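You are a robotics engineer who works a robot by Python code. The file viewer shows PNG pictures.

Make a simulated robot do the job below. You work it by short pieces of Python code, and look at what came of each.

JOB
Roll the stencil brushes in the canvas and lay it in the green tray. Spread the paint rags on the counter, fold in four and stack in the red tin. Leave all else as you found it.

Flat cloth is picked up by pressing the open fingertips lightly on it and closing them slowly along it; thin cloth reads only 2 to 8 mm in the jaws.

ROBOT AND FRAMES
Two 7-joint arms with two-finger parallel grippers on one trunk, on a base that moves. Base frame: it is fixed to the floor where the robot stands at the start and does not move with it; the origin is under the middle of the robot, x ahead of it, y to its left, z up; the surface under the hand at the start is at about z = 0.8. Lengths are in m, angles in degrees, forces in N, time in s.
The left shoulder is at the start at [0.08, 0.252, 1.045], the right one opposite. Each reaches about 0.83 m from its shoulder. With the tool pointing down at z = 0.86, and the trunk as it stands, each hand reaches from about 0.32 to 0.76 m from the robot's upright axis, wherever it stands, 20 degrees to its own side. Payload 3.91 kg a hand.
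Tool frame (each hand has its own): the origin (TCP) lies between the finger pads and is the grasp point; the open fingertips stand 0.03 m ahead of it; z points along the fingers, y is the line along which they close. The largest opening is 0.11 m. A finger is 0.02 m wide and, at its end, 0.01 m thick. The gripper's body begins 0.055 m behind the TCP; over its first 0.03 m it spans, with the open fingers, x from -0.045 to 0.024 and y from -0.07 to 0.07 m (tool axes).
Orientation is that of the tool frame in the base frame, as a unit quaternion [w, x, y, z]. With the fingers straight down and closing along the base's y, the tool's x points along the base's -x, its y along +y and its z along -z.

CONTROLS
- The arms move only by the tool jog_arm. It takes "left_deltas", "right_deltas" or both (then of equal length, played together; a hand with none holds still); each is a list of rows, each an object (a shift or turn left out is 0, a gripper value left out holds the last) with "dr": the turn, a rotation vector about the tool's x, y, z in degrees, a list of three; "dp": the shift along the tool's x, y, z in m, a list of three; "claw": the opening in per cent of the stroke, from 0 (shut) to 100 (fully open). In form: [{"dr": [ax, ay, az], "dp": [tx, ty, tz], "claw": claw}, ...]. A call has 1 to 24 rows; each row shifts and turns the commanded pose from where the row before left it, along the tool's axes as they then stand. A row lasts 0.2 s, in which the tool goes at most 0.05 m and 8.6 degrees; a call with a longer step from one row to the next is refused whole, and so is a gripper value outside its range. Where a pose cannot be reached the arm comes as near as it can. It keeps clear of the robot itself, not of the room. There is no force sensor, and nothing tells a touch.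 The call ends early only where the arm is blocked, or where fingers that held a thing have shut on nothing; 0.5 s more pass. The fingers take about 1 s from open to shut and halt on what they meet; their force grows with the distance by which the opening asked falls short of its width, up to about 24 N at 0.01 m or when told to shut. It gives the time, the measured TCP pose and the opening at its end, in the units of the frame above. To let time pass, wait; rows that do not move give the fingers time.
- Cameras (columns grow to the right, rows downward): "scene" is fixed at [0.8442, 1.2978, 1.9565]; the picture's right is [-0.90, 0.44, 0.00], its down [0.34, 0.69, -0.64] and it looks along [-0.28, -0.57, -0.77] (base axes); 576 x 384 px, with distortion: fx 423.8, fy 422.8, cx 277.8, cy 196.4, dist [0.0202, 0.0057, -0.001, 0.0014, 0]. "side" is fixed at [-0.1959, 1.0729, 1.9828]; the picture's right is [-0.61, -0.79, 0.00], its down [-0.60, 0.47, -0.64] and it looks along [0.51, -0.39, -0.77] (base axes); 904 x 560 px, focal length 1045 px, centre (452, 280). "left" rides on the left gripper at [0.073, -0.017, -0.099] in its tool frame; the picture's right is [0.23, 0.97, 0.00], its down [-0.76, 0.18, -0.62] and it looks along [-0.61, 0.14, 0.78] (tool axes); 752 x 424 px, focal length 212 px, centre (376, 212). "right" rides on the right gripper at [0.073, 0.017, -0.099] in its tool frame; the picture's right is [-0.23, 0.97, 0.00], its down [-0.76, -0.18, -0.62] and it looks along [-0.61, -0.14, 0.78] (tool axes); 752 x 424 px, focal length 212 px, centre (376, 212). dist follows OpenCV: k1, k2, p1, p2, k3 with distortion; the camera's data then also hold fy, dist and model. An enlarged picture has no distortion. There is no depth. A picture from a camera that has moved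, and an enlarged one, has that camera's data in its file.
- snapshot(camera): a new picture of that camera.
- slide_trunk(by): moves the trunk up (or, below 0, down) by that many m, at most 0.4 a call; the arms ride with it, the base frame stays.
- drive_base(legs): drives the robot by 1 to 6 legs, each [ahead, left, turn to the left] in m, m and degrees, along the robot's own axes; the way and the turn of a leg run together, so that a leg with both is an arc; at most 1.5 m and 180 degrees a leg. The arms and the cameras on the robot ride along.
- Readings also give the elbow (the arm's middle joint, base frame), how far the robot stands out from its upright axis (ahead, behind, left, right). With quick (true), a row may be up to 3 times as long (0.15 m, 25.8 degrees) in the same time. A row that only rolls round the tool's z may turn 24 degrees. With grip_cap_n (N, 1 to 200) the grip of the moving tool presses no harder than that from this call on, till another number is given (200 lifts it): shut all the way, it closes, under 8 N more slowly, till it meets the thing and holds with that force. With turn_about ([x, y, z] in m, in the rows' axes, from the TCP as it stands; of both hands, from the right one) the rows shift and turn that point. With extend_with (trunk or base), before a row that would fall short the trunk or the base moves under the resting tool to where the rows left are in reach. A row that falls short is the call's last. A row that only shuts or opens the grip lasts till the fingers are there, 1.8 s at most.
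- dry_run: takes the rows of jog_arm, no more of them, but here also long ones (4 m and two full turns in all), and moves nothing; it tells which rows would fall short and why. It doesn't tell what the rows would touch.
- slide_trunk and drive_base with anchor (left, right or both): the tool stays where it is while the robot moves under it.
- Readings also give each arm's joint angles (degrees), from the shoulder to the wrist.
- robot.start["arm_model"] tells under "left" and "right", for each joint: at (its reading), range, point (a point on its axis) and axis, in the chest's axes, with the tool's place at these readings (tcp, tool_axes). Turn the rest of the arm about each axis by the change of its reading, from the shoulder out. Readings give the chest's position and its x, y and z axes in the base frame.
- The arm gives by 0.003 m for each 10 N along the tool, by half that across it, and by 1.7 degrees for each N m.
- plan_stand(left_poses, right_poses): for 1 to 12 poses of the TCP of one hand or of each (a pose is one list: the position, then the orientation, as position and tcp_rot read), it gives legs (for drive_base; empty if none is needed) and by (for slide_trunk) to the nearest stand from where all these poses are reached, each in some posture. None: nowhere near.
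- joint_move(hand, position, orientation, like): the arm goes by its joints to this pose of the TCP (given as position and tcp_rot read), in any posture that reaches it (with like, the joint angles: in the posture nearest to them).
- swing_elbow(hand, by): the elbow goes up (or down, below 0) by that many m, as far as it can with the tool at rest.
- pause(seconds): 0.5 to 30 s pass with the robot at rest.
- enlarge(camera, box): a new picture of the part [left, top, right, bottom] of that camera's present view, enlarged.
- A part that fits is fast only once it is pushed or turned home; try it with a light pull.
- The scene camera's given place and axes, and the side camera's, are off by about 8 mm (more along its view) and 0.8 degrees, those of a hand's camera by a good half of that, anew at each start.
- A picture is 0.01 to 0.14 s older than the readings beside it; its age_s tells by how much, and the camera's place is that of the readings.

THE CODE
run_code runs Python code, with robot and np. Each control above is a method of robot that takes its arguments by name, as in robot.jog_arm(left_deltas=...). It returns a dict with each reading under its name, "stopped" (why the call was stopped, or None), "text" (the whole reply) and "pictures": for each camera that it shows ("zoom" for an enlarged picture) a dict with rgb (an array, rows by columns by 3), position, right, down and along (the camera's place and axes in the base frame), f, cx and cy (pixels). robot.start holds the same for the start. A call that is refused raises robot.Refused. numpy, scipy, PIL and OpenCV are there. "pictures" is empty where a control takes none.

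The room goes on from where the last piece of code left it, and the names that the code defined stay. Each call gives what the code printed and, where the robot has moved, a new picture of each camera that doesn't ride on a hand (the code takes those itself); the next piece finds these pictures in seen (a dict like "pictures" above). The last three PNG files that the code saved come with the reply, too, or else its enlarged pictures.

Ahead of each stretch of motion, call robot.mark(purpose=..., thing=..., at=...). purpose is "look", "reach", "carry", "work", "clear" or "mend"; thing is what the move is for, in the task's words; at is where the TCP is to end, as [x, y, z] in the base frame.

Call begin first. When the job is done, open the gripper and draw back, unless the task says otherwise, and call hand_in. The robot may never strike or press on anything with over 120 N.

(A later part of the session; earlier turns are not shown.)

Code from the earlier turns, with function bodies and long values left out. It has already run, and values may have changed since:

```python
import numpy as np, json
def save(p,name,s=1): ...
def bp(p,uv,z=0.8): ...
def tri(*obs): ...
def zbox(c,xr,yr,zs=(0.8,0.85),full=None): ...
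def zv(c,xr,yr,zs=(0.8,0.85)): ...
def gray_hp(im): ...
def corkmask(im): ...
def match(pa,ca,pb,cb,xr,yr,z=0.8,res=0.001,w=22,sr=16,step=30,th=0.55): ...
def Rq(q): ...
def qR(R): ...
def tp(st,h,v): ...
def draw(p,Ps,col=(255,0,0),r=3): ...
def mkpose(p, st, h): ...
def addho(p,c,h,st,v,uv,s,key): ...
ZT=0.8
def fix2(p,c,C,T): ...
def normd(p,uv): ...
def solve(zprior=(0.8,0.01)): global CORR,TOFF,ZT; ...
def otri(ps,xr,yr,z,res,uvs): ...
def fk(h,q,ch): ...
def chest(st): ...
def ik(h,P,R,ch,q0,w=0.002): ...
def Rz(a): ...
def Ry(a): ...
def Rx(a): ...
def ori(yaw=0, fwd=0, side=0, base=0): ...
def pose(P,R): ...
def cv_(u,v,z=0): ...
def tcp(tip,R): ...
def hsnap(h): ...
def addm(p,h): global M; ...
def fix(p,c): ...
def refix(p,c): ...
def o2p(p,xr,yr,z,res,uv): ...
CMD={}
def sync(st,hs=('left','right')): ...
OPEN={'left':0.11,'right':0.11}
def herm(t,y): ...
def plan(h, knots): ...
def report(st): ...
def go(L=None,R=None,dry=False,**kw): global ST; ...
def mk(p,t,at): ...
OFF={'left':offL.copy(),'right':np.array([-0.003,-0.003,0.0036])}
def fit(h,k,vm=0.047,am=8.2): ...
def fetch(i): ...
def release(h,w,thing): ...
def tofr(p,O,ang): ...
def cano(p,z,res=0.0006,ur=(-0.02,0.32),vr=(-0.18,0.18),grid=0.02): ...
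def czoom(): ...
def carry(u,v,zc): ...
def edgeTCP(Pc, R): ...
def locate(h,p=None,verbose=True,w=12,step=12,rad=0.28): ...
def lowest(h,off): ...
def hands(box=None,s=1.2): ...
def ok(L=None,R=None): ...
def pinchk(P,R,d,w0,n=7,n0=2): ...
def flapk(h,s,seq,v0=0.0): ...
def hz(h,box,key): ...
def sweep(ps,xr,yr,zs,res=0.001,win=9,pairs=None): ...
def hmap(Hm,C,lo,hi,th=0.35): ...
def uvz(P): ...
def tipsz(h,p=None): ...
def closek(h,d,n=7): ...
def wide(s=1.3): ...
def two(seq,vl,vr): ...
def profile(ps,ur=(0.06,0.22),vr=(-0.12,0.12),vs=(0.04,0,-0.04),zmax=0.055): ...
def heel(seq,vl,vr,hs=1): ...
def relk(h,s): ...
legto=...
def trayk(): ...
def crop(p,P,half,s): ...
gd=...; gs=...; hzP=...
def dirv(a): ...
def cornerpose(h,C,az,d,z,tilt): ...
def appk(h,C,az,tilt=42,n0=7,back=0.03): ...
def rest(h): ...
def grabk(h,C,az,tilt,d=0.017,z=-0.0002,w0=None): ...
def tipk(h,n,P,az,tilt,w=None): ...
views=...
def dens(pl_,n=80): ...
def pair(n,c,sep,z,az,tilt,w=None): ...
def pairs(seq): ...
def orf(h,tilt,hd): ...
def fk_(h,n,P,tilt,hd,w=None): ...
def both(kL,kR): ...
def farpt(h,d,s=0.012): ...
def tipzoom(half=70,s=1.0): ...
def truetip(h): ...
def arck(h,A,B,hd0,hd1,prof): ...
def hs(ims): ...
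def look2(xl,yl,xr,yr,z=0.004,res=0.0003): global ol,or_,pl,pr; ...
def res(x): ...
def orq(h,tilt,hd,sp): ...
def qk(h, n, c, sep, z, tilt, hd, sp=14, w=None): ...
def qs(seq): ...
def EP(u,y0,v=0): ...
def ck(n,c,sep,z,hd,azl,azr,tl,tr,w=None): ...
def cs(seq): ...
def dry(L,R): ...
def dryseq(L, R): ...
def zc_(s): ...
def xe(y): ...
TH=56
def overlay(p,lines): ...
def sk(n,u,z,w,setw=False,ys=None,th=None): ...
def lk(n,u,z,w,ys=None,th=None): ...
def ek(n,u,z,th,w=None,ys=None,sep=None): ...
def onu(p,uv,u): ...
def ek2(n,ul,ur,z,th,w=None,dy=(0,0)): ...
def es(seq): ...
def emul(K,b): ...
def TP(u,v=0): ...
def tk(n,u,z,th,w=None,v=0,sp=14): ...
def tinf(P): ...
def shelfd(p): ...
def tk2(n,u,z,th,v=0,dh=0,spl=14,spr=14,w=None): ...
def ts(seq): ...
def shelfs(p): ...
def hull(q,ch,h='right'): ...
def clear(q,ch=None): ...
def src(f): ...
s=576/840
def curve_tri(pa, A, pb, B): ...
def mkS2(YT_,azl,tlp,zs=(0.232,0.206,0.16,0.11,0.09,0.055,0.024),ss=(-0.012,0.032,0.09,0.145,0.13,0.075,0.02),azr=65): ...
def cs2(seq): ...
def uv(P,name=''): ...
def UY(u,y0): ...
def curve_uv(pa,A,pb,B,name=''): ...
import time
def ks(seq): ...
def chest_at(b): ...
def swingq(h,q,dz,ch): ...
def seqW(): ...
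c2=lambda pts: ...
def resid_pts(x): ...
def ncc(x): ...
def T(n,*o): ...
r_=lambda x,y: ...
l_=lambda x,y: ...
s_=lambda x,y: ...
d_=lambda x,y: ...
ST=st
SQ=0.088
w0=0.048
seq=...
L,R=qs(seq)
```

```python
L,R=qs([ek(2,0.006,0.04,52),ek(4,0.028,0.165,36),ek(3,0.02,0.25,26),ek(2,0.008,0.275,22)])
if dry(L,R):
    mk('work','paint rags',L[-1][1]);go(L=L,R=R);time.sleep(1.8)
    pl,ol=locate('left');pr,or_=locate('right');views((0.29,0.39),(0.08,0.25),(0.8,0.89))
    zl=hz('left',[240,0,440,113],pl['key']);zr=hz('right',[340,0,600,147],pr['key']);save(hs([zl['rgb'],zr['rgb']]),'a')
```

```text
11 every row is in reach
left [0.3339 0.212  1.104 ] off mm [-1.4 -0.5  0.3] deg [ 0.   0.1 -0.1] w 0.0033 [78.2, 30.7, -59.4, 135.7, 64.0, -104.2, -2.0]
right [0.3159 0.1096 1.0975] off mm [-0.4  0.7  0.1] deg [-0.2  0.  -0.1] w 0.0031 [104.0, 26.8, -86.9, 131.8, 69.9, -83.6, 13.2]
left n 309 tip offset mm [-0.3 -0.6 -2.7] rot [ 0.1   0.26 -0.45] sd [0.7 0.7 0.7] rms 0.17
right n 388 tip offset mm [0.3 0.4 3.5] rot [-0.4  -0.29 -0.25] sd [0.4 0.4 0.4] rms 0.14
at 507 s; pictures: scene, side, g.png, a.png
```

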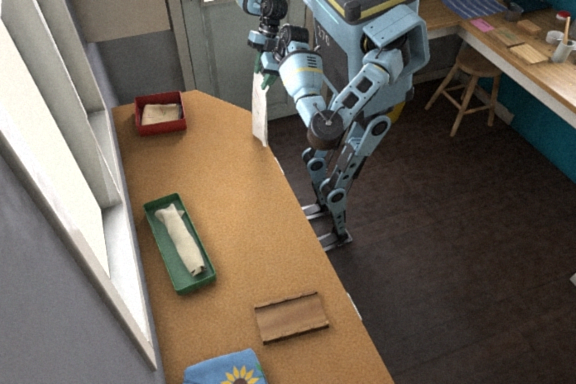

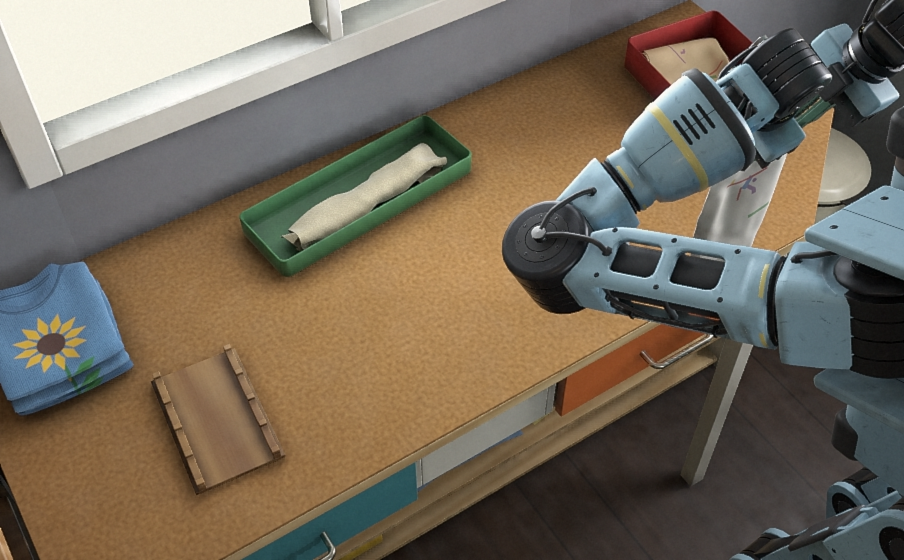

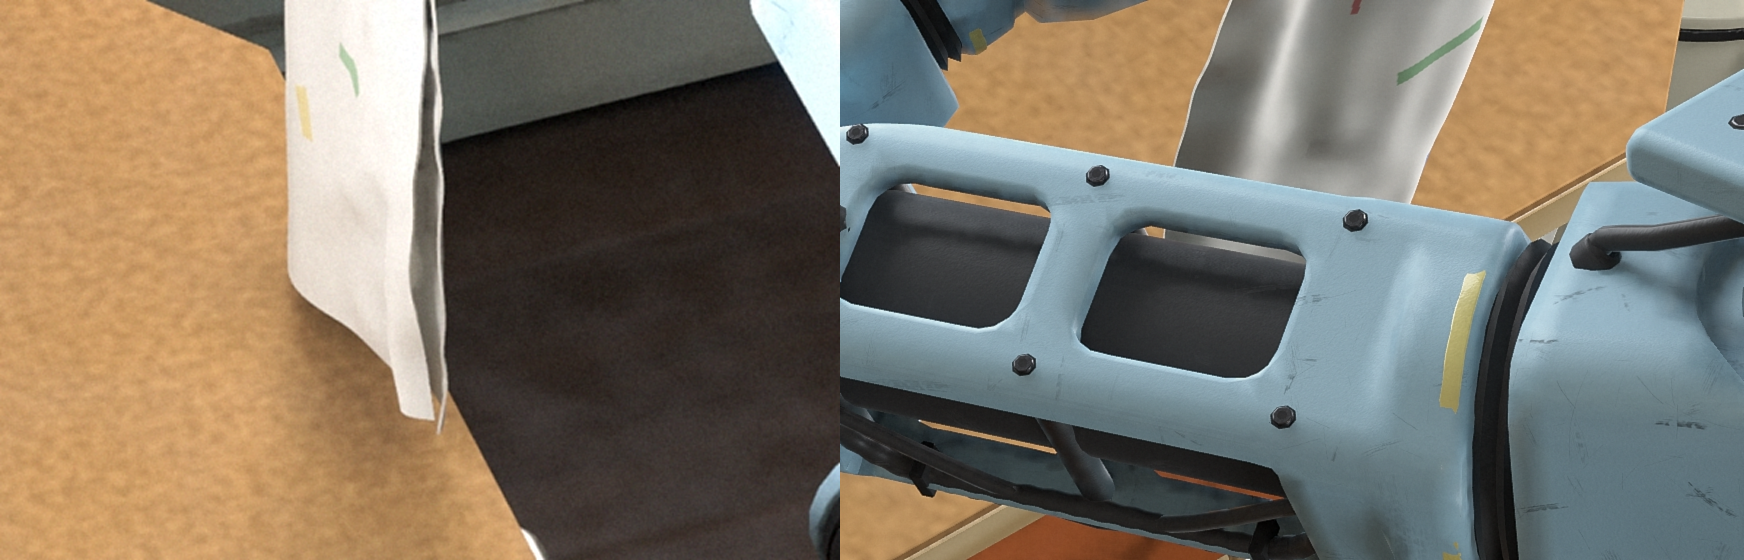

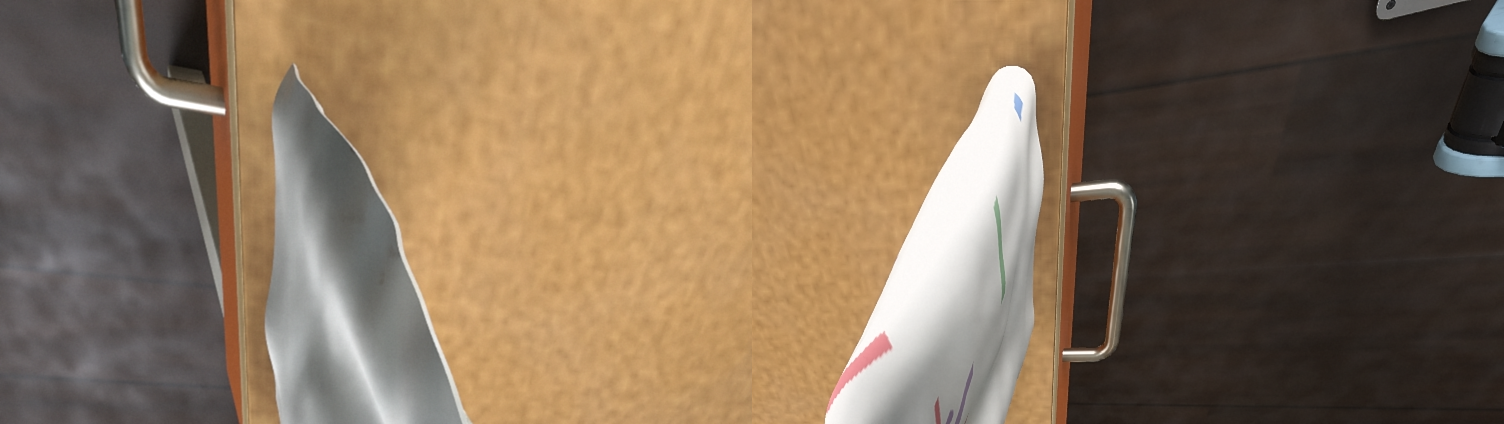

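```python
OFF['left']=np.array([-0.003,-0.001,-0.002]);OFF['right']=np.array([0.002,0.0003,0.0052])
L,R=qs([ek(2,0.045,0.252,19),ek(2,0.10,0.206,13),ek(2,0.157,0.155,6),ek(3,0.21,0.112,-3),ek(3,0.175,0.109,3),ek(2,0.145,0.094,16),ek(3,0.10,0.061,36),ek(3,0.06,0.032,52)])
q=ST['right_joint angles'];cl=[]
for k in R:
    q=ik('right',k[1],k[2],chest(ST),q)[0];cl.append(np.round(clear(q),3))
print(min(min(c) for c in cl))
if min(min(c) for c in cl)>0.04 and dry(L,R):
    mk('work','paint rags',L[-1][1]);go(L=L,R=R);pl,ol=locate('left');pr,or_=locate('right');views((0.30,0.50),(0.06,0.25),(0.79,0.84))
    zl=hzP('left',pl,np.r_[EP(0.05,0.2),ZT+0.01],120);zr=hzP('right',pr,np.r_[EP(0.05,0.14),ZT+0.01],130);save(hs([zl['rgb'],zr['rgb']]),'a',1.2)
```

```text
0.161
20 every row is in reach
left [0.3703 0.2091 0.8533] off mm [-1.2  0.3  0.2] deg [ 0.2 -0.2 -0.1] w 0.0033 [44.2, 35.8, -82.3, 118.5, -14.3, -67.5, -4.3]
right [0.3566 0.1057 0.8457] off mm [-0.8  0.3 -0.2] deg [-0.1  0.2 -0.1] w 0.0031 [68.6, 23.9, -110.9, 113.2, -8.3, -75.8, 19.6]
left n 213 tip offset mm [-6.4 -0.7 -0.9] rot [ 0.57  0.25 -1.06] sd [0.5 0.5 0.4] rms 0.15
right n 352 tip offset mm [3.  0.1 6.2] rot [ 0.02 -0.21 -0.82] sd [0.3 0.2 0.3] rms 0.13
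at 511 s; pictures: scene, side, g.png, a.png
```

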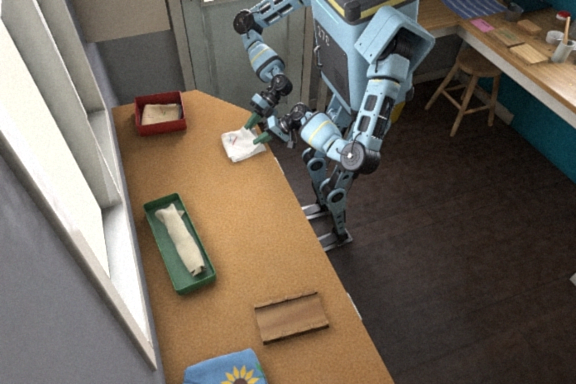

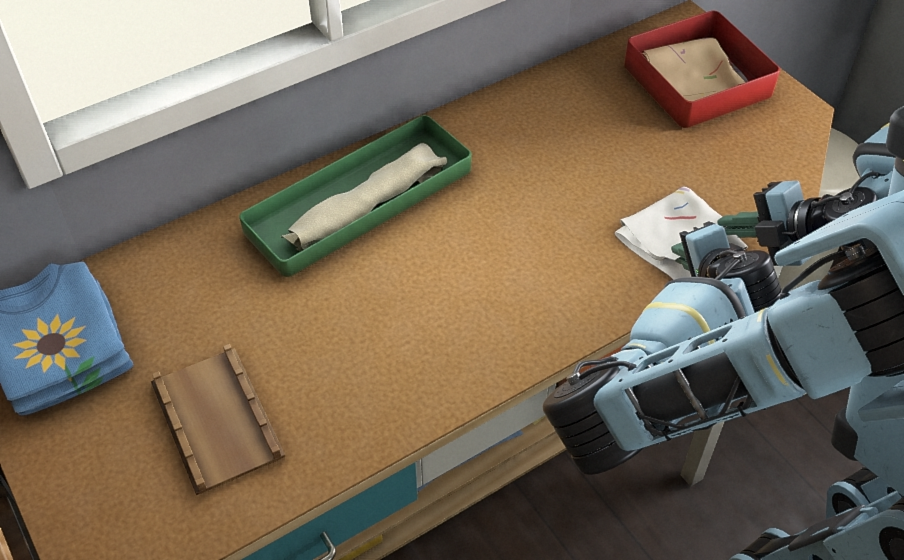

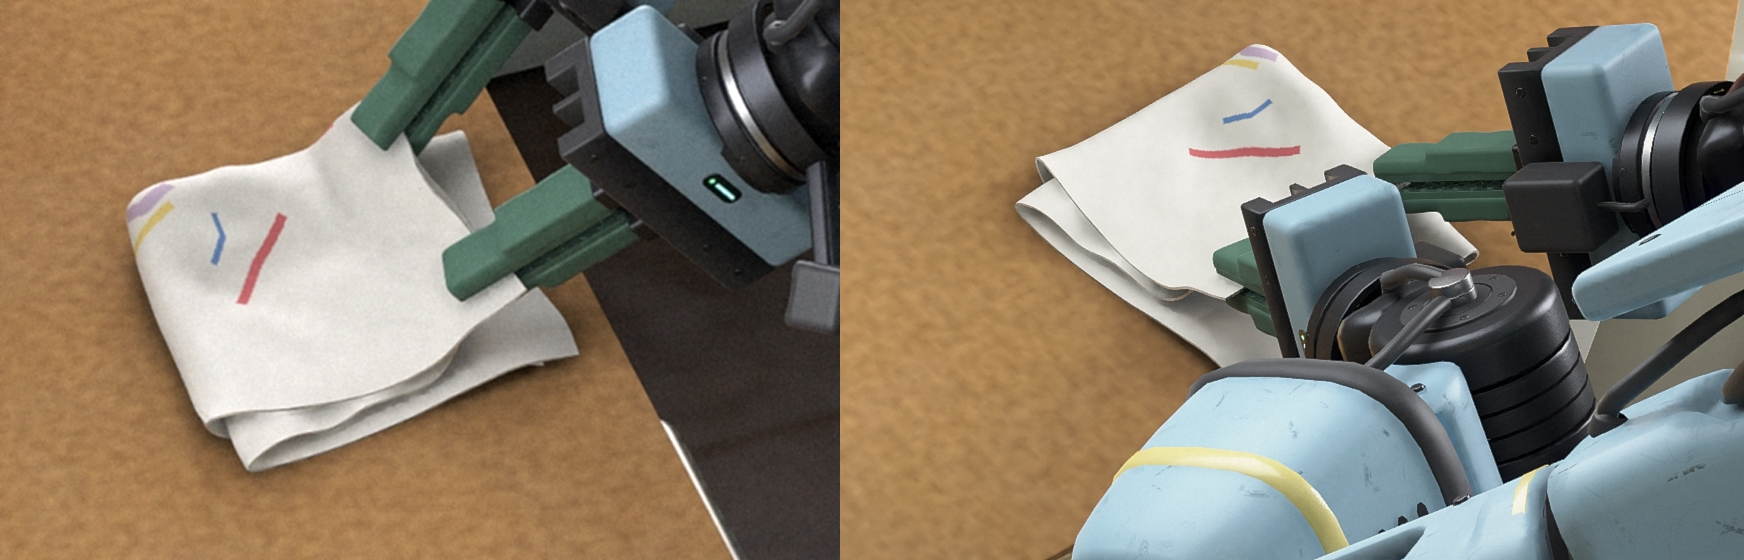

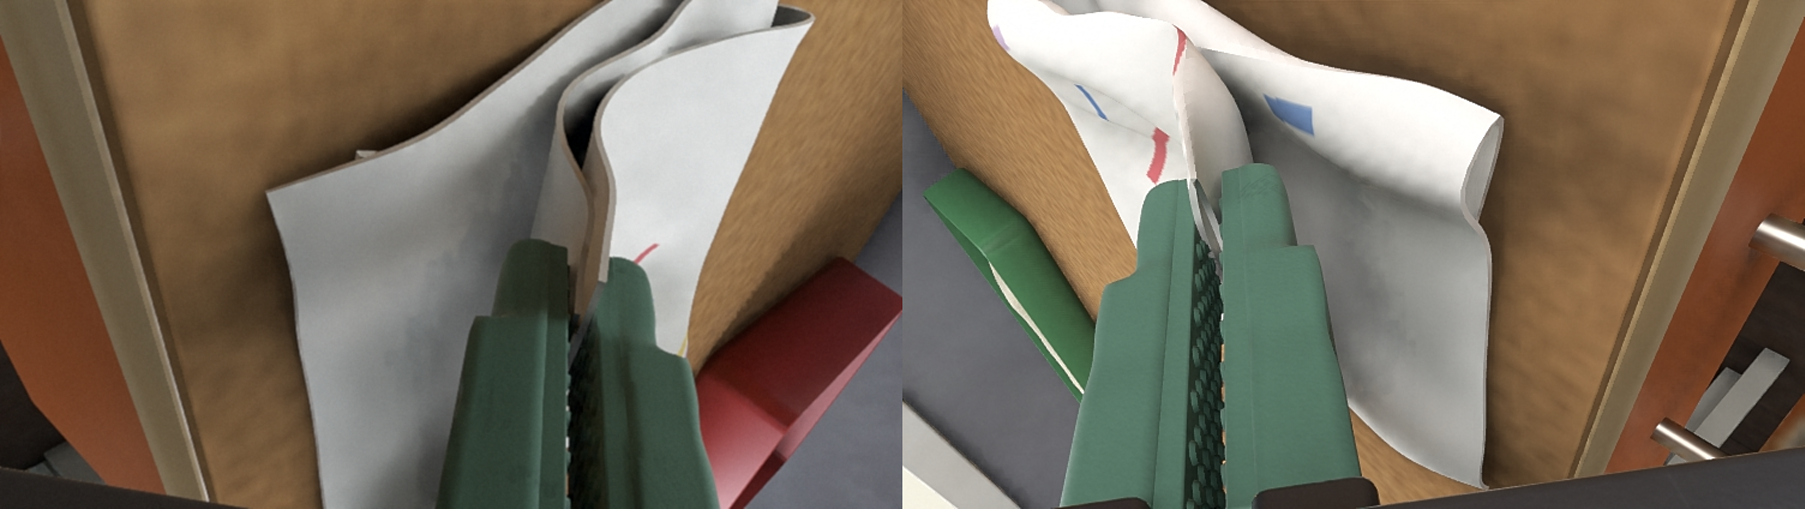

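```python
uv(tri(s_(579,353),l_(267,191)),'tail L');uv(tri(s_(541,365),l_(357,152)),'bottom L');uv(tri(s_(465,131),r_(1502,117)),'tail R');uv(tri(s_(465,131),d_(1478,253)),'tail R')
uv(bp(*s_(492,215),ZT+0.003),'tail mid');uv(bp(*s_(539,288),ZT+0.003),'tail mid2')
uv(tri(s_(250,470),d_(1016,206)),'fold L');uv(tri(s_(127,205),d_(1262,44)),'fold R')
g3=zv('scene',(0.33,0.40),(0.19,0.24),(0.8,0.82));save(g3['rgb'],'a',1.5)
```

```text
tail L u 0.0174 y0 0.2242 z 0.0018
bottom L u 0.0334 y0 0.2252 z 0.0022
tail R u 0.0186 y0 0.0920 z 0.0067
tail R u 0.0196 y0 0.0991 z 0.0126
tail mid u 0.0229 y0 0.1396 z 0.0030
tail mid2 u 0.0198 y0 0.1856 z 0.0030
fold L u 0.1546 y0 0.2394 z 0.0031
fold R u 0.1596 y0 0.0988 z 0.0190
at 511 s; pictures: a.png
```

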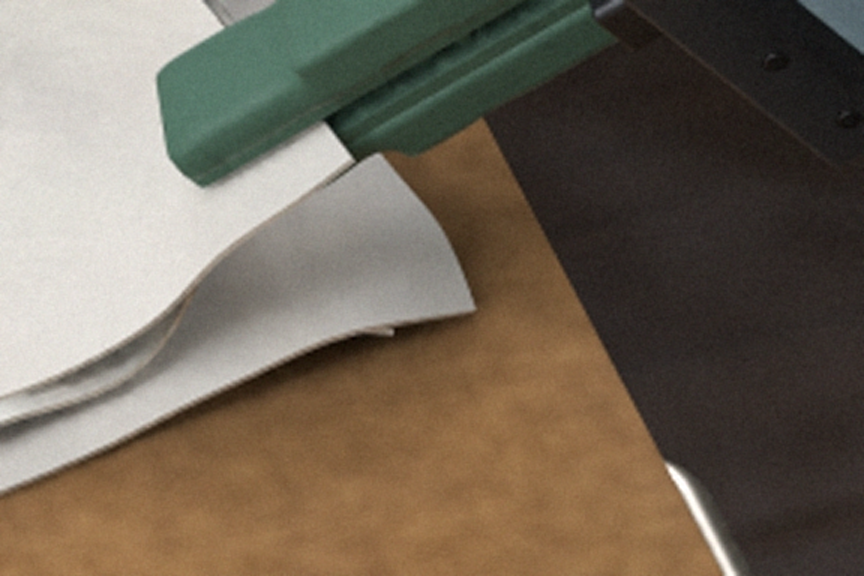

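```python
OFF['left']=np.array([-0.0065,-0.001,-0.0008]);OFF['right']=np.array([0.003,0.0001,0.006])
YS=0.158
L,R=es([(2,0.047,0.043,0.02,56),(2,0.046,0.042,0.0095,56),(4,0.002,0.002,0.009,56)])
if dry(L,R):
    mk('work','paint rags',L[-1][1]);go(L=L,R=R)
    La,Ra=es([(1,0.003,0.003,0.0135,56)])
    L2,R2=qs([lk(2,-0.001,0.013,0.022),lk(3,-0.046,0.008,0.048)])
    L,R=La+L2,Ra+R2
    mk('clear','paint rags',L[-1][1]);go(L=L,R=R);pl,ol=locate('left');pr,or_=locate('right')
    zl=hzP('left',pl,np.r_[EP(-0.01,0.19),ZT],110);zr=hzP('right',pr,np.r_[EP(-0.01,0.14),ZT],130)
    save(hs([zl['rgb'],zr['rgb']]),'a',1.2);views((0.28,0.48),(0.06,0.25),(0.78,0.84))
```

```text
8 every row is in reach
left [0.3163 0.211  0.831 ] off mm [ 0.4 -1.   3.7] deg [-0.3 -0.7 -0. ] w 0.0031 [36.2, 35.8, -86.4, 119.3, -30.6, -69.0, 1.1]
right [0.2995 0.1098 0.8248] off mm [2.2 1.  4.3] deg [ 0.  -1.2 -0.1] w 0.0029 [61.4, 22.4, -116.3, 114.4, -22.1, -83.9, 23.1]
left [0.2811 0.2148 0.8464] off mm [-0.3 -0.3  0.2] deg [-0.1 -0.4 -0.1] w 0.0477 [33.0, 36.8, -87.4, 125.6, -33.4, -74.1, -1.0]
right [0.2624 0.1119 0.8399] off mm [-0.4  0.   0.5] deg [ 0.1 -0.2 -0.1] w 0.0477 [60.0, 22.4, -117.7, 120.9, -23.3, -90.5, 21.5]
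left n 32 tip offset mm [-6.  -1.9 -0.4] rot [ 0.47  0.2  -1.03] sd [1.4 1.1 0.8] rms 0.22
right n 107 tip offset mm [ 4.  -0.3  5.3] rot [ 0.01 -0.2  -0.86] sd [0.5 0.4 0.3] rms 0.14
at 515 s; pictures: scene, side, a.png, g.png
```

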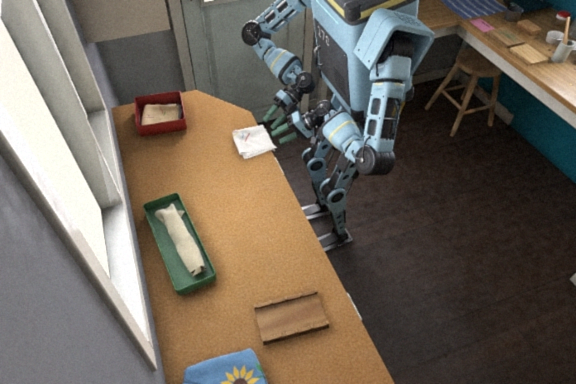

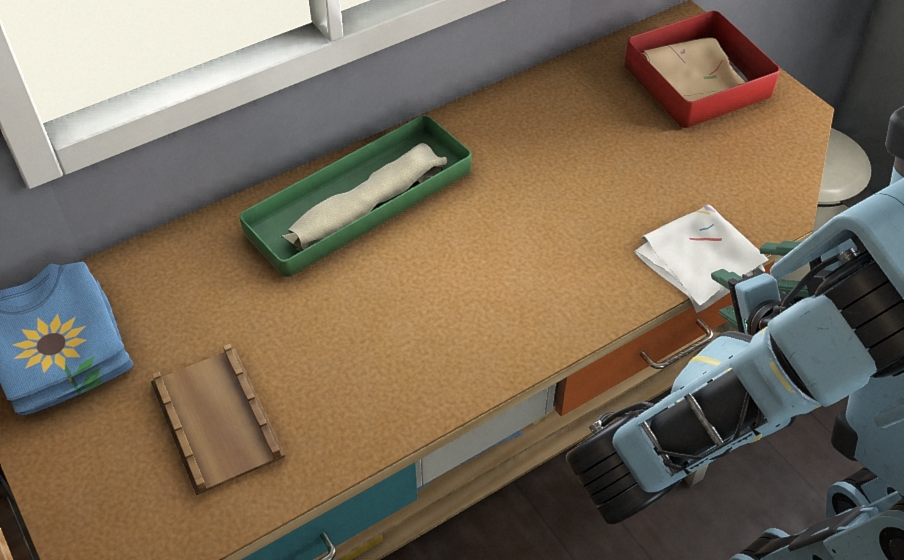

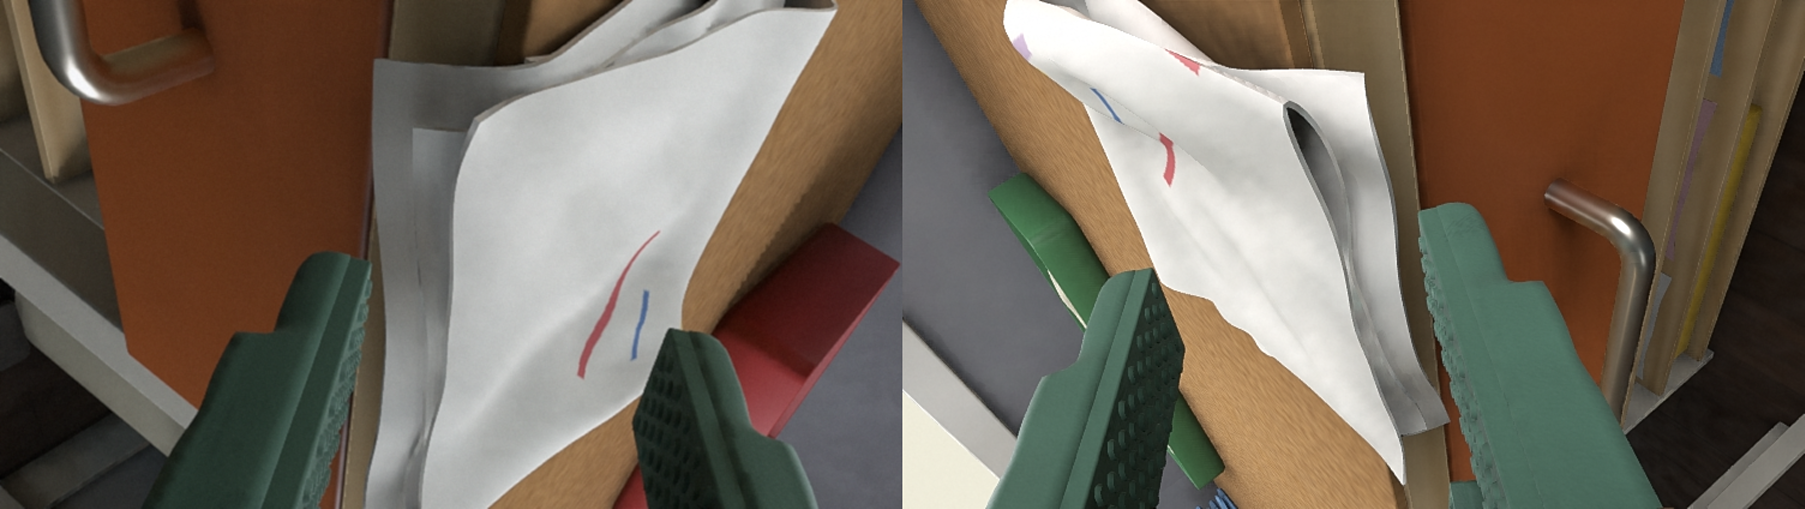

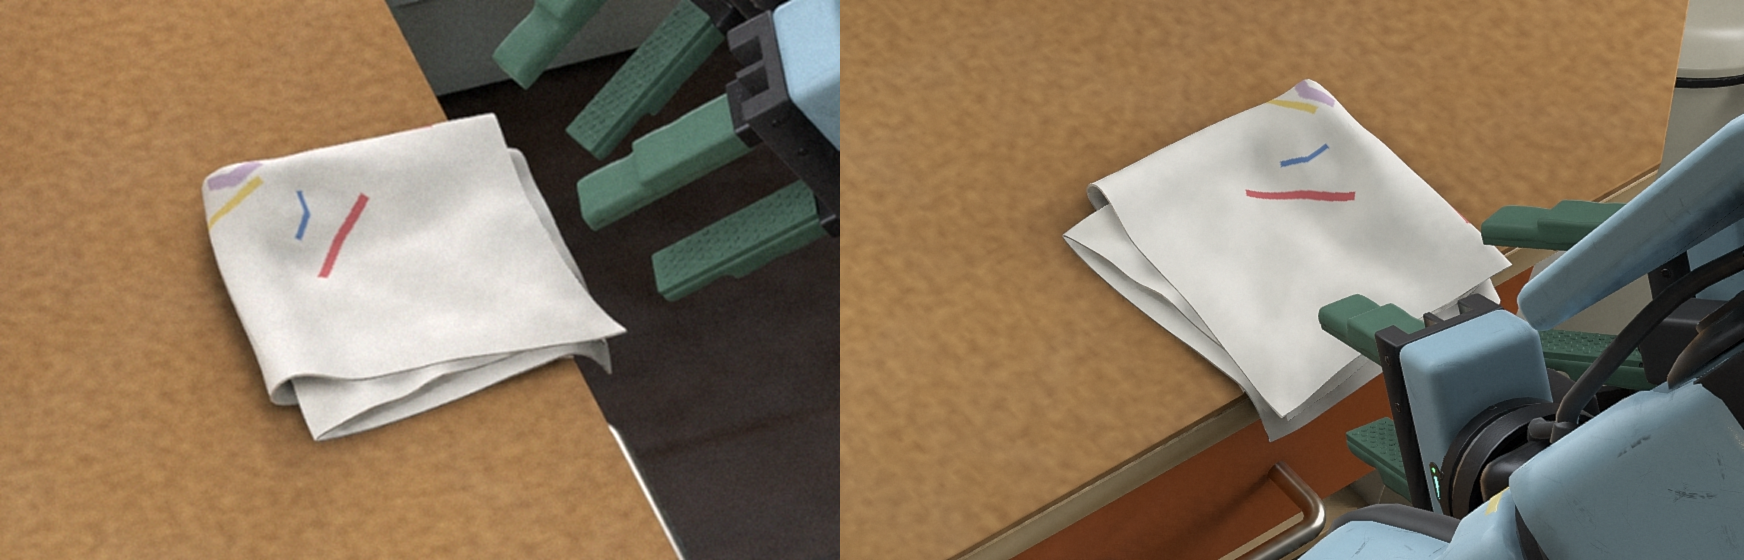

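```python
import inspect
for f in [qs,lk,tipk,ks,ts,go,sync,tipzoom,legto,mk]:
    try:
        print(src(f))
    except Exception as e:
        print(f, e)
print(CMD, OPEN, OFF, YS, SQ, TH)
tipzoom(100)
```

```text
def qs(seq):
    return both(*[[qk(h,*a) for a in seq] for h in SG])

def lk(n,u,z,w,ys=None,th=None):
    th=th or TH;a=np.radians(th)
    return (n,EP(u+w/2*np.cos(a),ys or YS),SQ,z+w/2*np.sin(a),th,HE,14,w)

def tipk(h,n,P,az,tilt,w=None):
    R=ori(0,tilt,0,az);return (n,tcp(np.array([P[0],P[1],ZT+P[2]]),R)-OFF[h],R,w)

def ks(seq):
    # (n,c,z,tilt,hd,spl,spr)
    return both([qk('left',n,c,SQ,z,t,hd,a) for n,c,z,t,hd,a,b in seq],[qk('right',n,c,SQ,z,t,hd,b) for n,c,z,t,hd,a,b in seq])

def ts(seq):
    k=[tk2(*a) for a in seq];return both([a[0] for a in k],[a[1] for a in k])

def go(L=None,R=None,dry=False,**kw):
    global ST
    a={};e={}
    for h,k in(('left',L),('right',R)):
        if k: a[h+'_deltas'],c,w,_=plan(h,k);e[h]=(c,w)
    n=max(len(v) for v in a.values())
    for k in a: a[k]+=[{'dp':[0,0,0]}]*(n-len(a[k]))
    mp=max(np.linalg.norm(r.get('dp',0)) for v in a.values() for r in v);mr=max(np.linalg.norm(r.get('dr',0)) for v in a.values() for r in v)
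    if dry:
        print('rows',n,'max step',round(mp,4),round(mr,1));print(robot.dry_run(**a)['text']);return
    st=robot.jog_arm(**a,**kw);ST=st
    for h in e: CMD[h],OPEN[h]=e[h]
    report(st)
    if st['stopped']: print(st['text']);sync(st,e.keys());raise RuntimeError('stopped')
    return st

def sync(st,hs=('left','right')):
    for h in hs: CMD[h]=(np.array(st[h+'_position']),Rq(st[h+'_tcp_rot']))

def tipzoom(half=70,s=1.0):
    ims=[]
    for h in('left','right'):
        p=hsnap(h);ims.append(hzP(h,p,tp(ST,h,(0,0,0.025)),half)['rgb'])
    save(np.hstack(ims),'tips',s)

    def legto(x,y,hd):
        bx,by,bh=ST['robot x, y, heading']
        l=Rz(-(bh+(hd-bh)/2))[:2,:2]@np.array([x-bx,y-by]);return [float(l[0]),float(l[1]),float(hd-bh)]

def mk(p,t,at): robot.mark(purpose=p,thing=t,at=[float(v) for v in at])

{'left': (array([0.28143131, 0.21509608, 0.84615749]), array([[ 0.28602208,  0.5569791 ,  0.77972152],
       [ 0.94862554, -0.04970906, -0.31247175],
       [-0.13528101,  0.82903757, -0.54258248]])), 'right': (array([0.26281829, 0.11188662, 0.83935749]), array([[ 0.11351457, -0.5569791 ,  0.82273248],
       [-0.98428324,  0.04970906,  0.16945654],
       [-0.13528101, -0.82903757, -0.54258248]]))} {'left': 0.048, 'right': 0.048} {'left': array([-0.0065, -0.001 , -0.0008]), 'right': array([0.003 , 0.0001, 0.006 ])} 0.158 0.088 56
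at 515 s; pictures: tips.png
```

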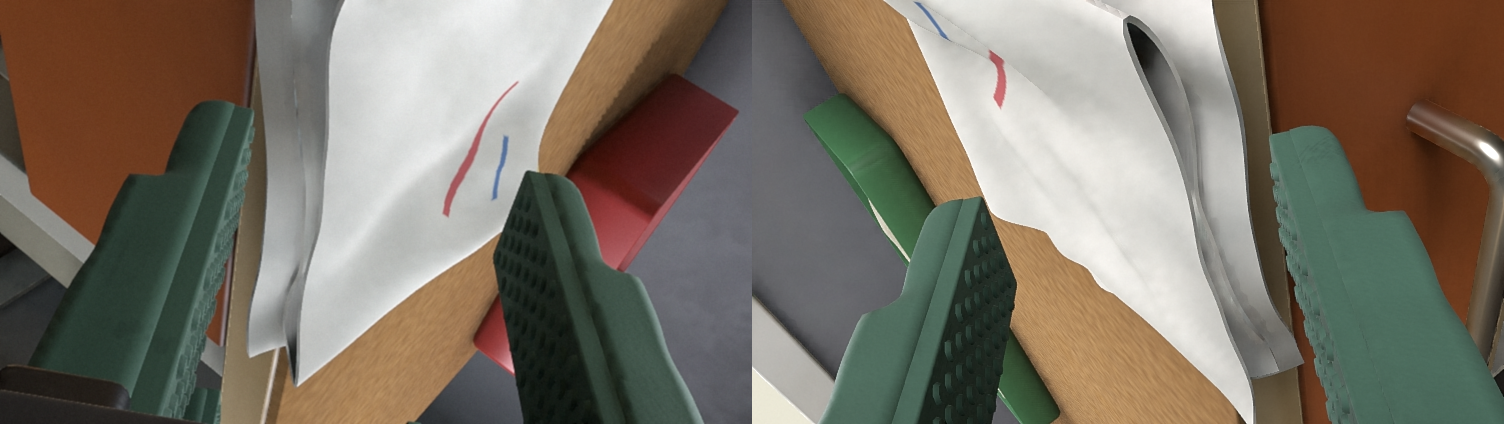

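```python
import linecache,re
ks_=sorted([k for k in linecache.cache if re.match(r'code\d+',k)],key=lambda k:int(k[4:]))
print(ks_[-1])
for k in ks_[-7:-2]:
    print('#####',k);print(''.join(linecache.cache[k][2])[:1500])
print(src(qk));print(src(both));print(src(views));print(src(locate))
hands()
```

```text
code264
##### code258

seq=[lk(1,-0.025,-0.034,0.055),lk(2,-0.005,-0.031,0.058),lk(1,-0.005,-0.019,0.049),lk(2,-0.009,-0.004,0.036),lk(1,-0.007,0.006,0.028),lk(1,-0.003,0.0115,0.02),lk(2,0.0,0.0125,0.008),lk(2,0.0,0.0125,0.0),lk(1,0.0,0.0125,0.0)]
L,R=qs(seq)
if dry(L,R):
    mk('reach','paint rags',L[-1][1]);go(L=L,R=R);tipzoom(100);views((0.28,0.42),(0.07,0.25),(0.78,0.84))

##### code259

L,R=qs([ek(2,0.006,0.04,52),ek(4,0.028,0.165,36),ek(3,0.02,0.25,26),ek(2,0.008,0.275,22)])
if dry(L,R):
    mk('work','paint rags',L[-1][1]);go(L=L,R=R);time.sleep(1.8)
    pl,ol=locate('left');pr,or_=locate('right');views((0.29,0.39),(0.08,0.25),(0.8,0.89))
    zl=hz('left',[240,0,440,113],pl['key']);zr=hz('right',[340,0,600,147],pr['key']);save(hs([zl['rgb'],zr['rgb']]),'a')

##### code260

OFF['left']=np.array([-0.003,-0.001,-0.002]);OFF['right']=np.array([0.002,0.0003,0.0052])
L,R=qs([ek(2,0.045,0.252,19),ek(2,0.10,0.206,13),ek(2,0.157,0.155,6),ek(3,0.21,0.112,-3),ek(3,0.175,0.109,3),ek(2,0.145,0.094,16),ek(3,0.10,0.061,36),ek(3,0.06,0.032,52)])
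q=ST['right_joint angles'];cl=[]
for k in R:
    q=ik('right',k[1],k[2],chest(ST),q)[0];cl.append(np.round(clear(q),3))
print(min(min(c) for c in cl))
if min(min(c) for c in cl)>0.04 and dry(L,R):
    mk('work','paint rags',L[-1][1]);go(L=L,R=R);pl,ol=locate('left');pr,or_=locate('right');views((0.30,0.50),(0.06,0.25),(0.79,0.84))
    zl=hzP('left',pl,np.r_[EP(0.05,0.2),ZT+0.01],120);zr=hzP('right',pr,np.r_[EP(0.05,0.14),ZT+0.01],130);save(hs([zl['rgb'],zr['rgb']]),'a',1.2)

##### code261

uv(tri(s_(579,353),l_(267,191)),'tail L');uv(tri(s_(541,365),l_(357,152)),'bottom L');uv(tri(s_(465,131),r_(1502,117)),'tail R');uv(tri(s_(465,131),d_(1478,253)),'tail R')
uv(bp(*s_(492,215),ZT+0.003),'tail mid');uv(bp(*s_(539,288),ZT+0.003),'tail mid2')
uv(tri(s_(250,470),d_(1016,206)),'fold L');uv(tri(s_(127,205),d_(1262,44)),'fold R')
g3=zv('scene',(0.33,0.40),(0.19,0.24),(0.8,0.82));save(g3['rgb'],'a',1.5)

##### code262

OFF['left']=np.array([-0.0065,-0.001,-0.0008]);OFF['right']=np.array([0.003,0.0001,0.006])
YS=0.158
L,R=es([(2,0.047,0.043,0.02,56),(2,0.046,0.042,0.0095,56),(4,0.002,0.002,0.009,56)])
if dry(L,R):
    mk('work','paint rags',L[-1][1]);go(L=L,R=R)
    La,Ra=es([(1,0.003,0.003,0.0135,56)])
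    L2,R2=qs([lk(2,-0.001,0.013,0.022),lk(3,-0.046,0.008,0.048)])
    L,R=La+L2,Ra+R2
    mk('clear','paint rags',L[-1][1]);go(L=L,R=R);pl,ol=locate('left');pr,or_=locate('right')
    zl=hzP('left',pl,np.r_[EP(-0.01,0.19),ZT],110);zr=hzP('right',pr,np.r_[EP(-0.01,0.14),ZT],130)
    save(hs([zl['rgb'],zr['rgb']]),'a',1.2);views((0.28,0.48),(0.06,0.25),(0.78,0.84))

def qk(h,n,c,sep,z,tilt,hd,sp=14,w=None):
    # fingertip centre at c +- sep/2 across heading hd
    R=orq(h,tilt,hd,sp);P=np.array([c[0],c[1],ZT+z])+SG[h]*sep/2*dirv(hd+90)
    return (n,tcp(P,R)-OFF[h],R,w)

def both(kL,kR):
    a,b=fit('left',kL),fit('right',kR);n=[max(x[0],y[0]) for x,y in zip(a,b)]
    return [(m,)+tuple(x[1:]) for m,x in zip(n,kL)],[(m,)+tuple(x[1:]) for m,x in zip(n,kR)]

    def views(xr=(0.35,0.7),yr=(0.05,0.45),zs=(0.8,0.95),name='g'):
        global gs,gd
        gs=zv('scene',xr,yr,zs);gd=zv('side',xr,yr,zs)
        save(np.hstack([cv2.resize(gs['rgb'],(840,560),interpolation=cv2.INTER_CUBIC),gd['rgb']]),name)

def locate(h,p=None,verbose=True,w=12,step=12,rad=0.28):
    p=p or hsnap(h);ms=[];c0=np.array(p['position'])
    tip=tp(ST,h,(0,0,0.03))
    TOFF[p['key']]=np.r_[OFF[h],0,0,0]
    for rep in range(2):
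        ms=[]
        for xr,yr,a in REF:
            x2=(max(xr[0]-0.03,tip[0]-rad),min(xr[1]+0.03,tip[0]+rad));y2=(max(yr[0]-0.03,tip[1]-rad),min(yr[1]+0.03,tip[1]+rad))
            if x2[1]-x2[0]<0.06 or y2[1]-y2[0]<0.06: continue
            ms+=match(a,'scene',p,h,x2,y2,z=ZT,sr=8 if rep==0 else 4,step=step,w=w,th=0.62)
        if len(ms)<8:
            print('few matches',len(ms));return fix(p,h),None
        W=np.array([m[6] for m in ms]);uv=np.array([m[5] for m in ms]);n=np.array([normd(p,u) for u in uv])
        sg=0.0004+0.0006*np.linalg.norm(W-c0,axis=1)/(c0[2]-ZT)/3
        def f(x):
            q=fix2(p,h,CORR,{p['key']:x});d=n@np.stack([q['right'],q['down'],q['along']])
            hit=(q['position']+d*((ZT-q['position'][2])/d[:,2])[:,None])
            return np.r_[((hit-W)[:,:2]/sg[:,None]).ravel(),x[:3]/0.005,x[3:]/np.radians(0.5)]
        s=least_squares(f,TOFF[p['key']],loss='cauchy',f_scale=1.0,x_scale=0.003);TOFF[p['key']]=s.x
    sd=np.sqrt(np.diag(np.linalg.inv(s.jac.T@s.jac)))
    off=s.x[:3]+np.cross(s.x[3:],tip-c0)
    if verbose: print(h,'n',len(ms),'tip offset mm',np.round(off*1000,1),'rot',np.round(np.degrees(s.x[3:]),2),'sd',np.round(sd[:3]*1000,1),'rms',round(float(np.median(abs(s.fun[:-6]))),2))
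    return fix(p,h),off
at 515 s; pictures: hands.png
```

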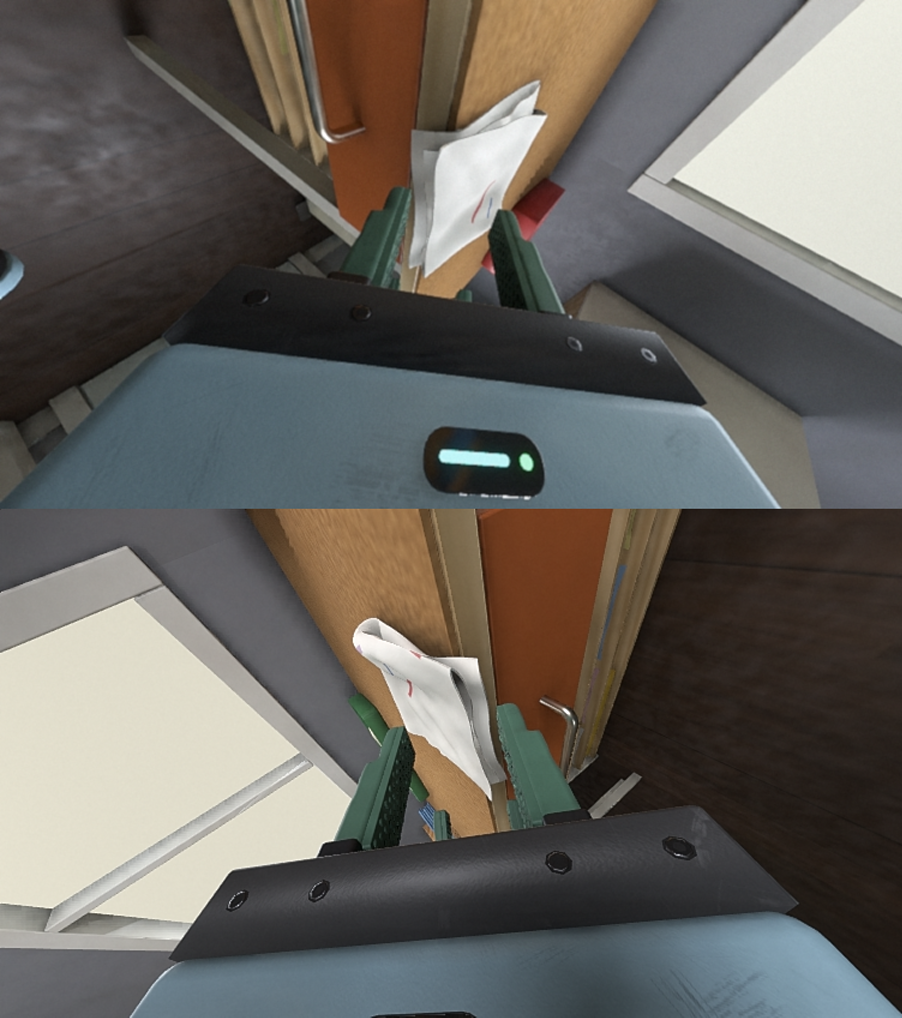

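```python
seq=[lk(1,-0.052,-0.010,0.058),lk(2,-0.041,-0.039,0.08),lk(2,-0.011,-0.040,0.078),lk(1,-0.005,-0.035,0.074),lk(1,-0.005,-0.024,0.064),lk(2,-0.010,-0.009,0.048),lk(2,-0.008,0.004,0.034),lk(1,-0.003,0.011,0.024),lk(2,0.004,0.013,0.012),lk(2,0.004,0.013,0.0),lk(1,0.004,0.013,0.0)]
L,R=qs(seq)
if dry(L,R):
    mk('reach','paint rags',L[-1][1]);go(L=L,R=R);tipzoom(100);views((0.28,0.46),(0.07,0.25),(0.78,0.84))
```

```text
17 every row is in reach
left [0.3171 0.2119 0.8318] off mm [-0.8  0.1  0.5] deg [ 0.1 -0.  -0. ] w 0.0035 [37.1, 36.0, -86.6, 120.0, -29.1, -69.7, 0.6]
right [0.2987 0.1086 0.8245] off mm [-0.6 -0.   0. ] deg [-0.  -0.   0.1] w 0.0044 [62.6, 22.5, -116.7, 115.2, -20.5, -83.7, 23.4]
at 519 s; pictures: scene, side, tips.png, g.png
```

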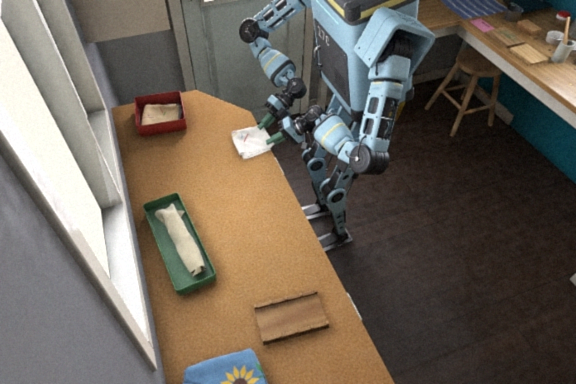

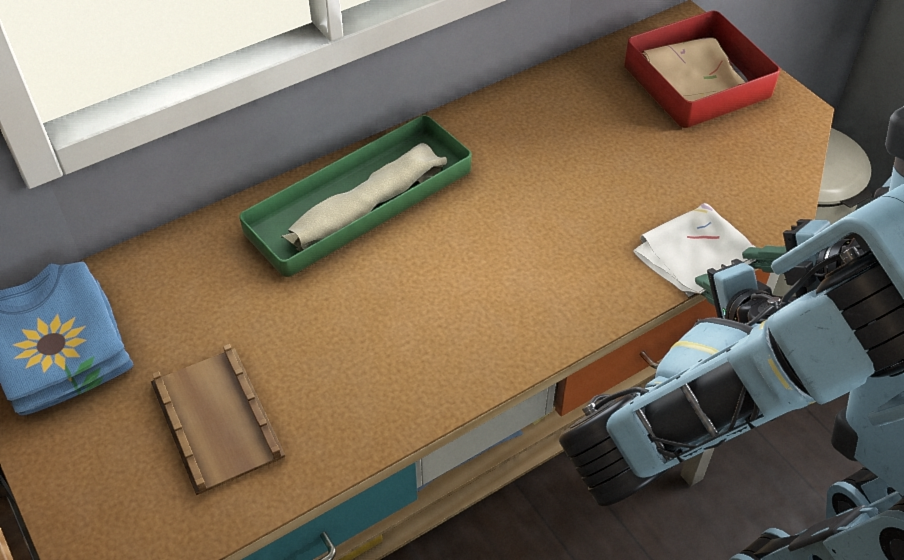

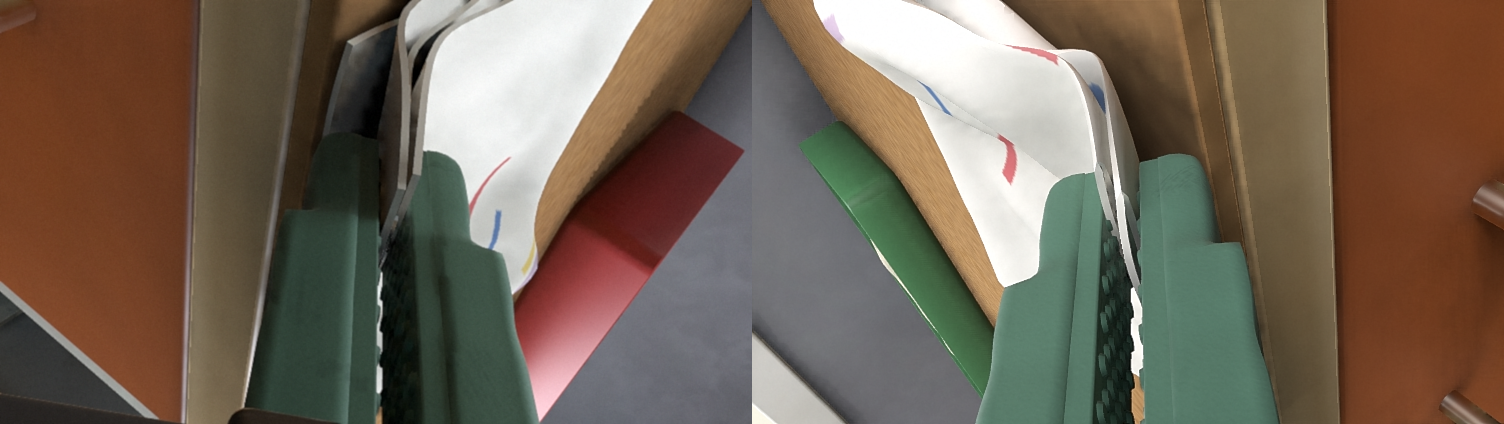

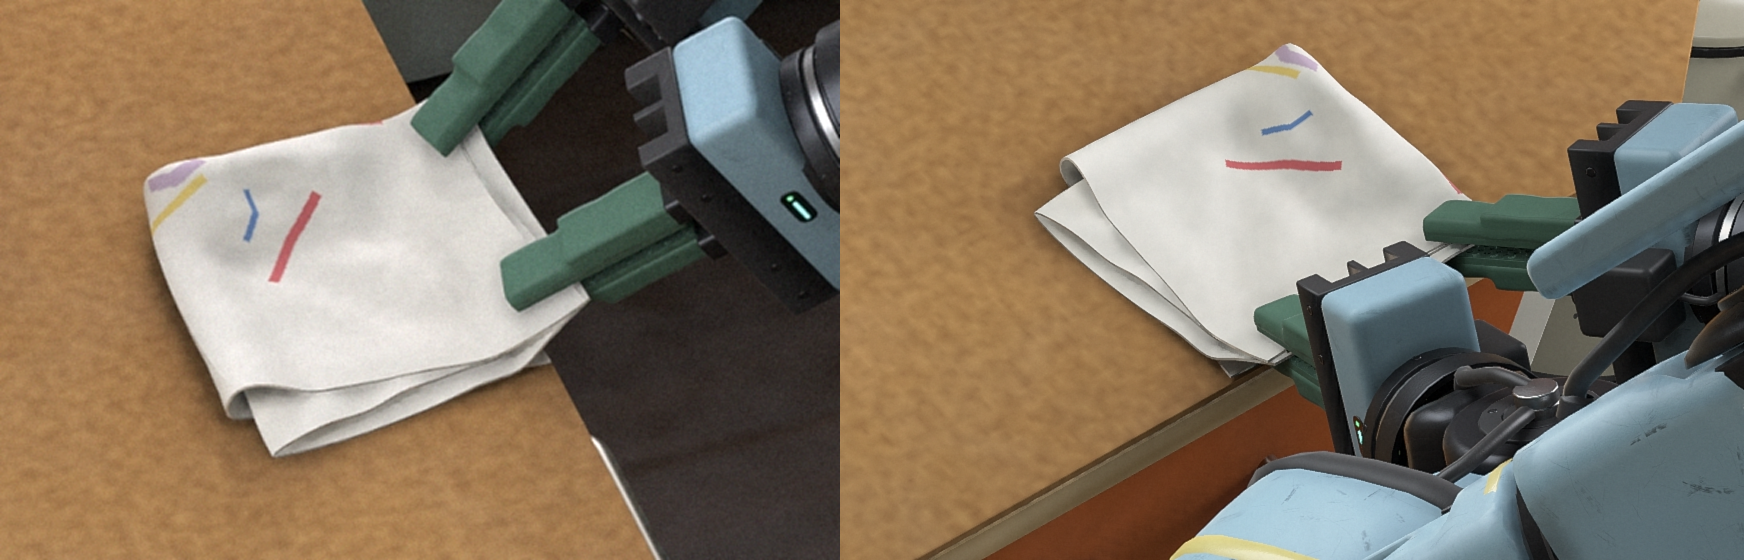

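```python
pl,ol=locate('left');pr,or_=locate('right')
zl=hzP('left',pl,np.r_[EP(0.005,0.21),ZT+0.005],50);zr=hzP('right',pr,np.r_[EP(0.005,0.11),ZT+0.008],60)
save(hs([zl['rgb'],zr['rgb']]),'a',1.2)
views((0.31,0.37),(0.18,0.25),(0.79,0.82))
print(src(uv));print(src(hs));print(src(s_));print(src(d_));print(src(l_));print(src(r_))
```

```text
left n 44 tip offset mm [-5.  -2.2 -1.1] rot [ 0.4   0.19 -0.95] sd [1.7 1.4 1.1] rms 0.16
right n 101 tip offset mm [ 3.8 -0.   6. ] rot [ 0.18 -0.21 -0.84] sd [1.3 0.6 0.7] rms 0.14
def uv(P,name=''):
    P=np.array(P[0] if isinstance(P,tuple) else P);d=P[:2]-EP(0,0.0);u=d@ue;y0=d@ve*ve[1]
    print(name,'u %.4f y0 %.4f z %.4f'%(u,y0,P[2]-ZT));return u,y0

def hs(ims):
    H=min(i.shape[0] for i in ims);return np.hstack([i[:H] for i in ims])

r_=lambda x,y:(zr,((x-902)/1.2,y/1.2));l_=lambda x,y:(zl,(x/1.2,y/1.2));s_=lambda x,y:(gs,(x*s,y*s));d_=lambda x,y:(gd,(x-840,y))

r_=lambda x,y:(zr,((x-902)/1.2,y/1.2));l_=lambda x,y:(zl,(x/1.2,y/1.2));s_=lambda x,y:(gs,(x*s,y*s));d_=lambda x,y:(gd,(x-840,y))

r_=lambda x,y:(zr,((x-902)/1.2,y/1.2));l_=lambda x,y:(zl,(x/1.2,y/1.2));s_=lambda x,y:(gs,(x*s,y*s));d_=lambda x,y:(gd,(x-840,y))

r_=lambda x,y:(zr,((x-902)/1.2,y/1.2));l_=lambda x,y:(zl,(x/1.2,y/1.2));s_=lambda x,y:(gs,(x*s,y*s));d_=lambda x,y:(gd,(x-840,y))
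at 519 s; pictures: a.png, g.png
```

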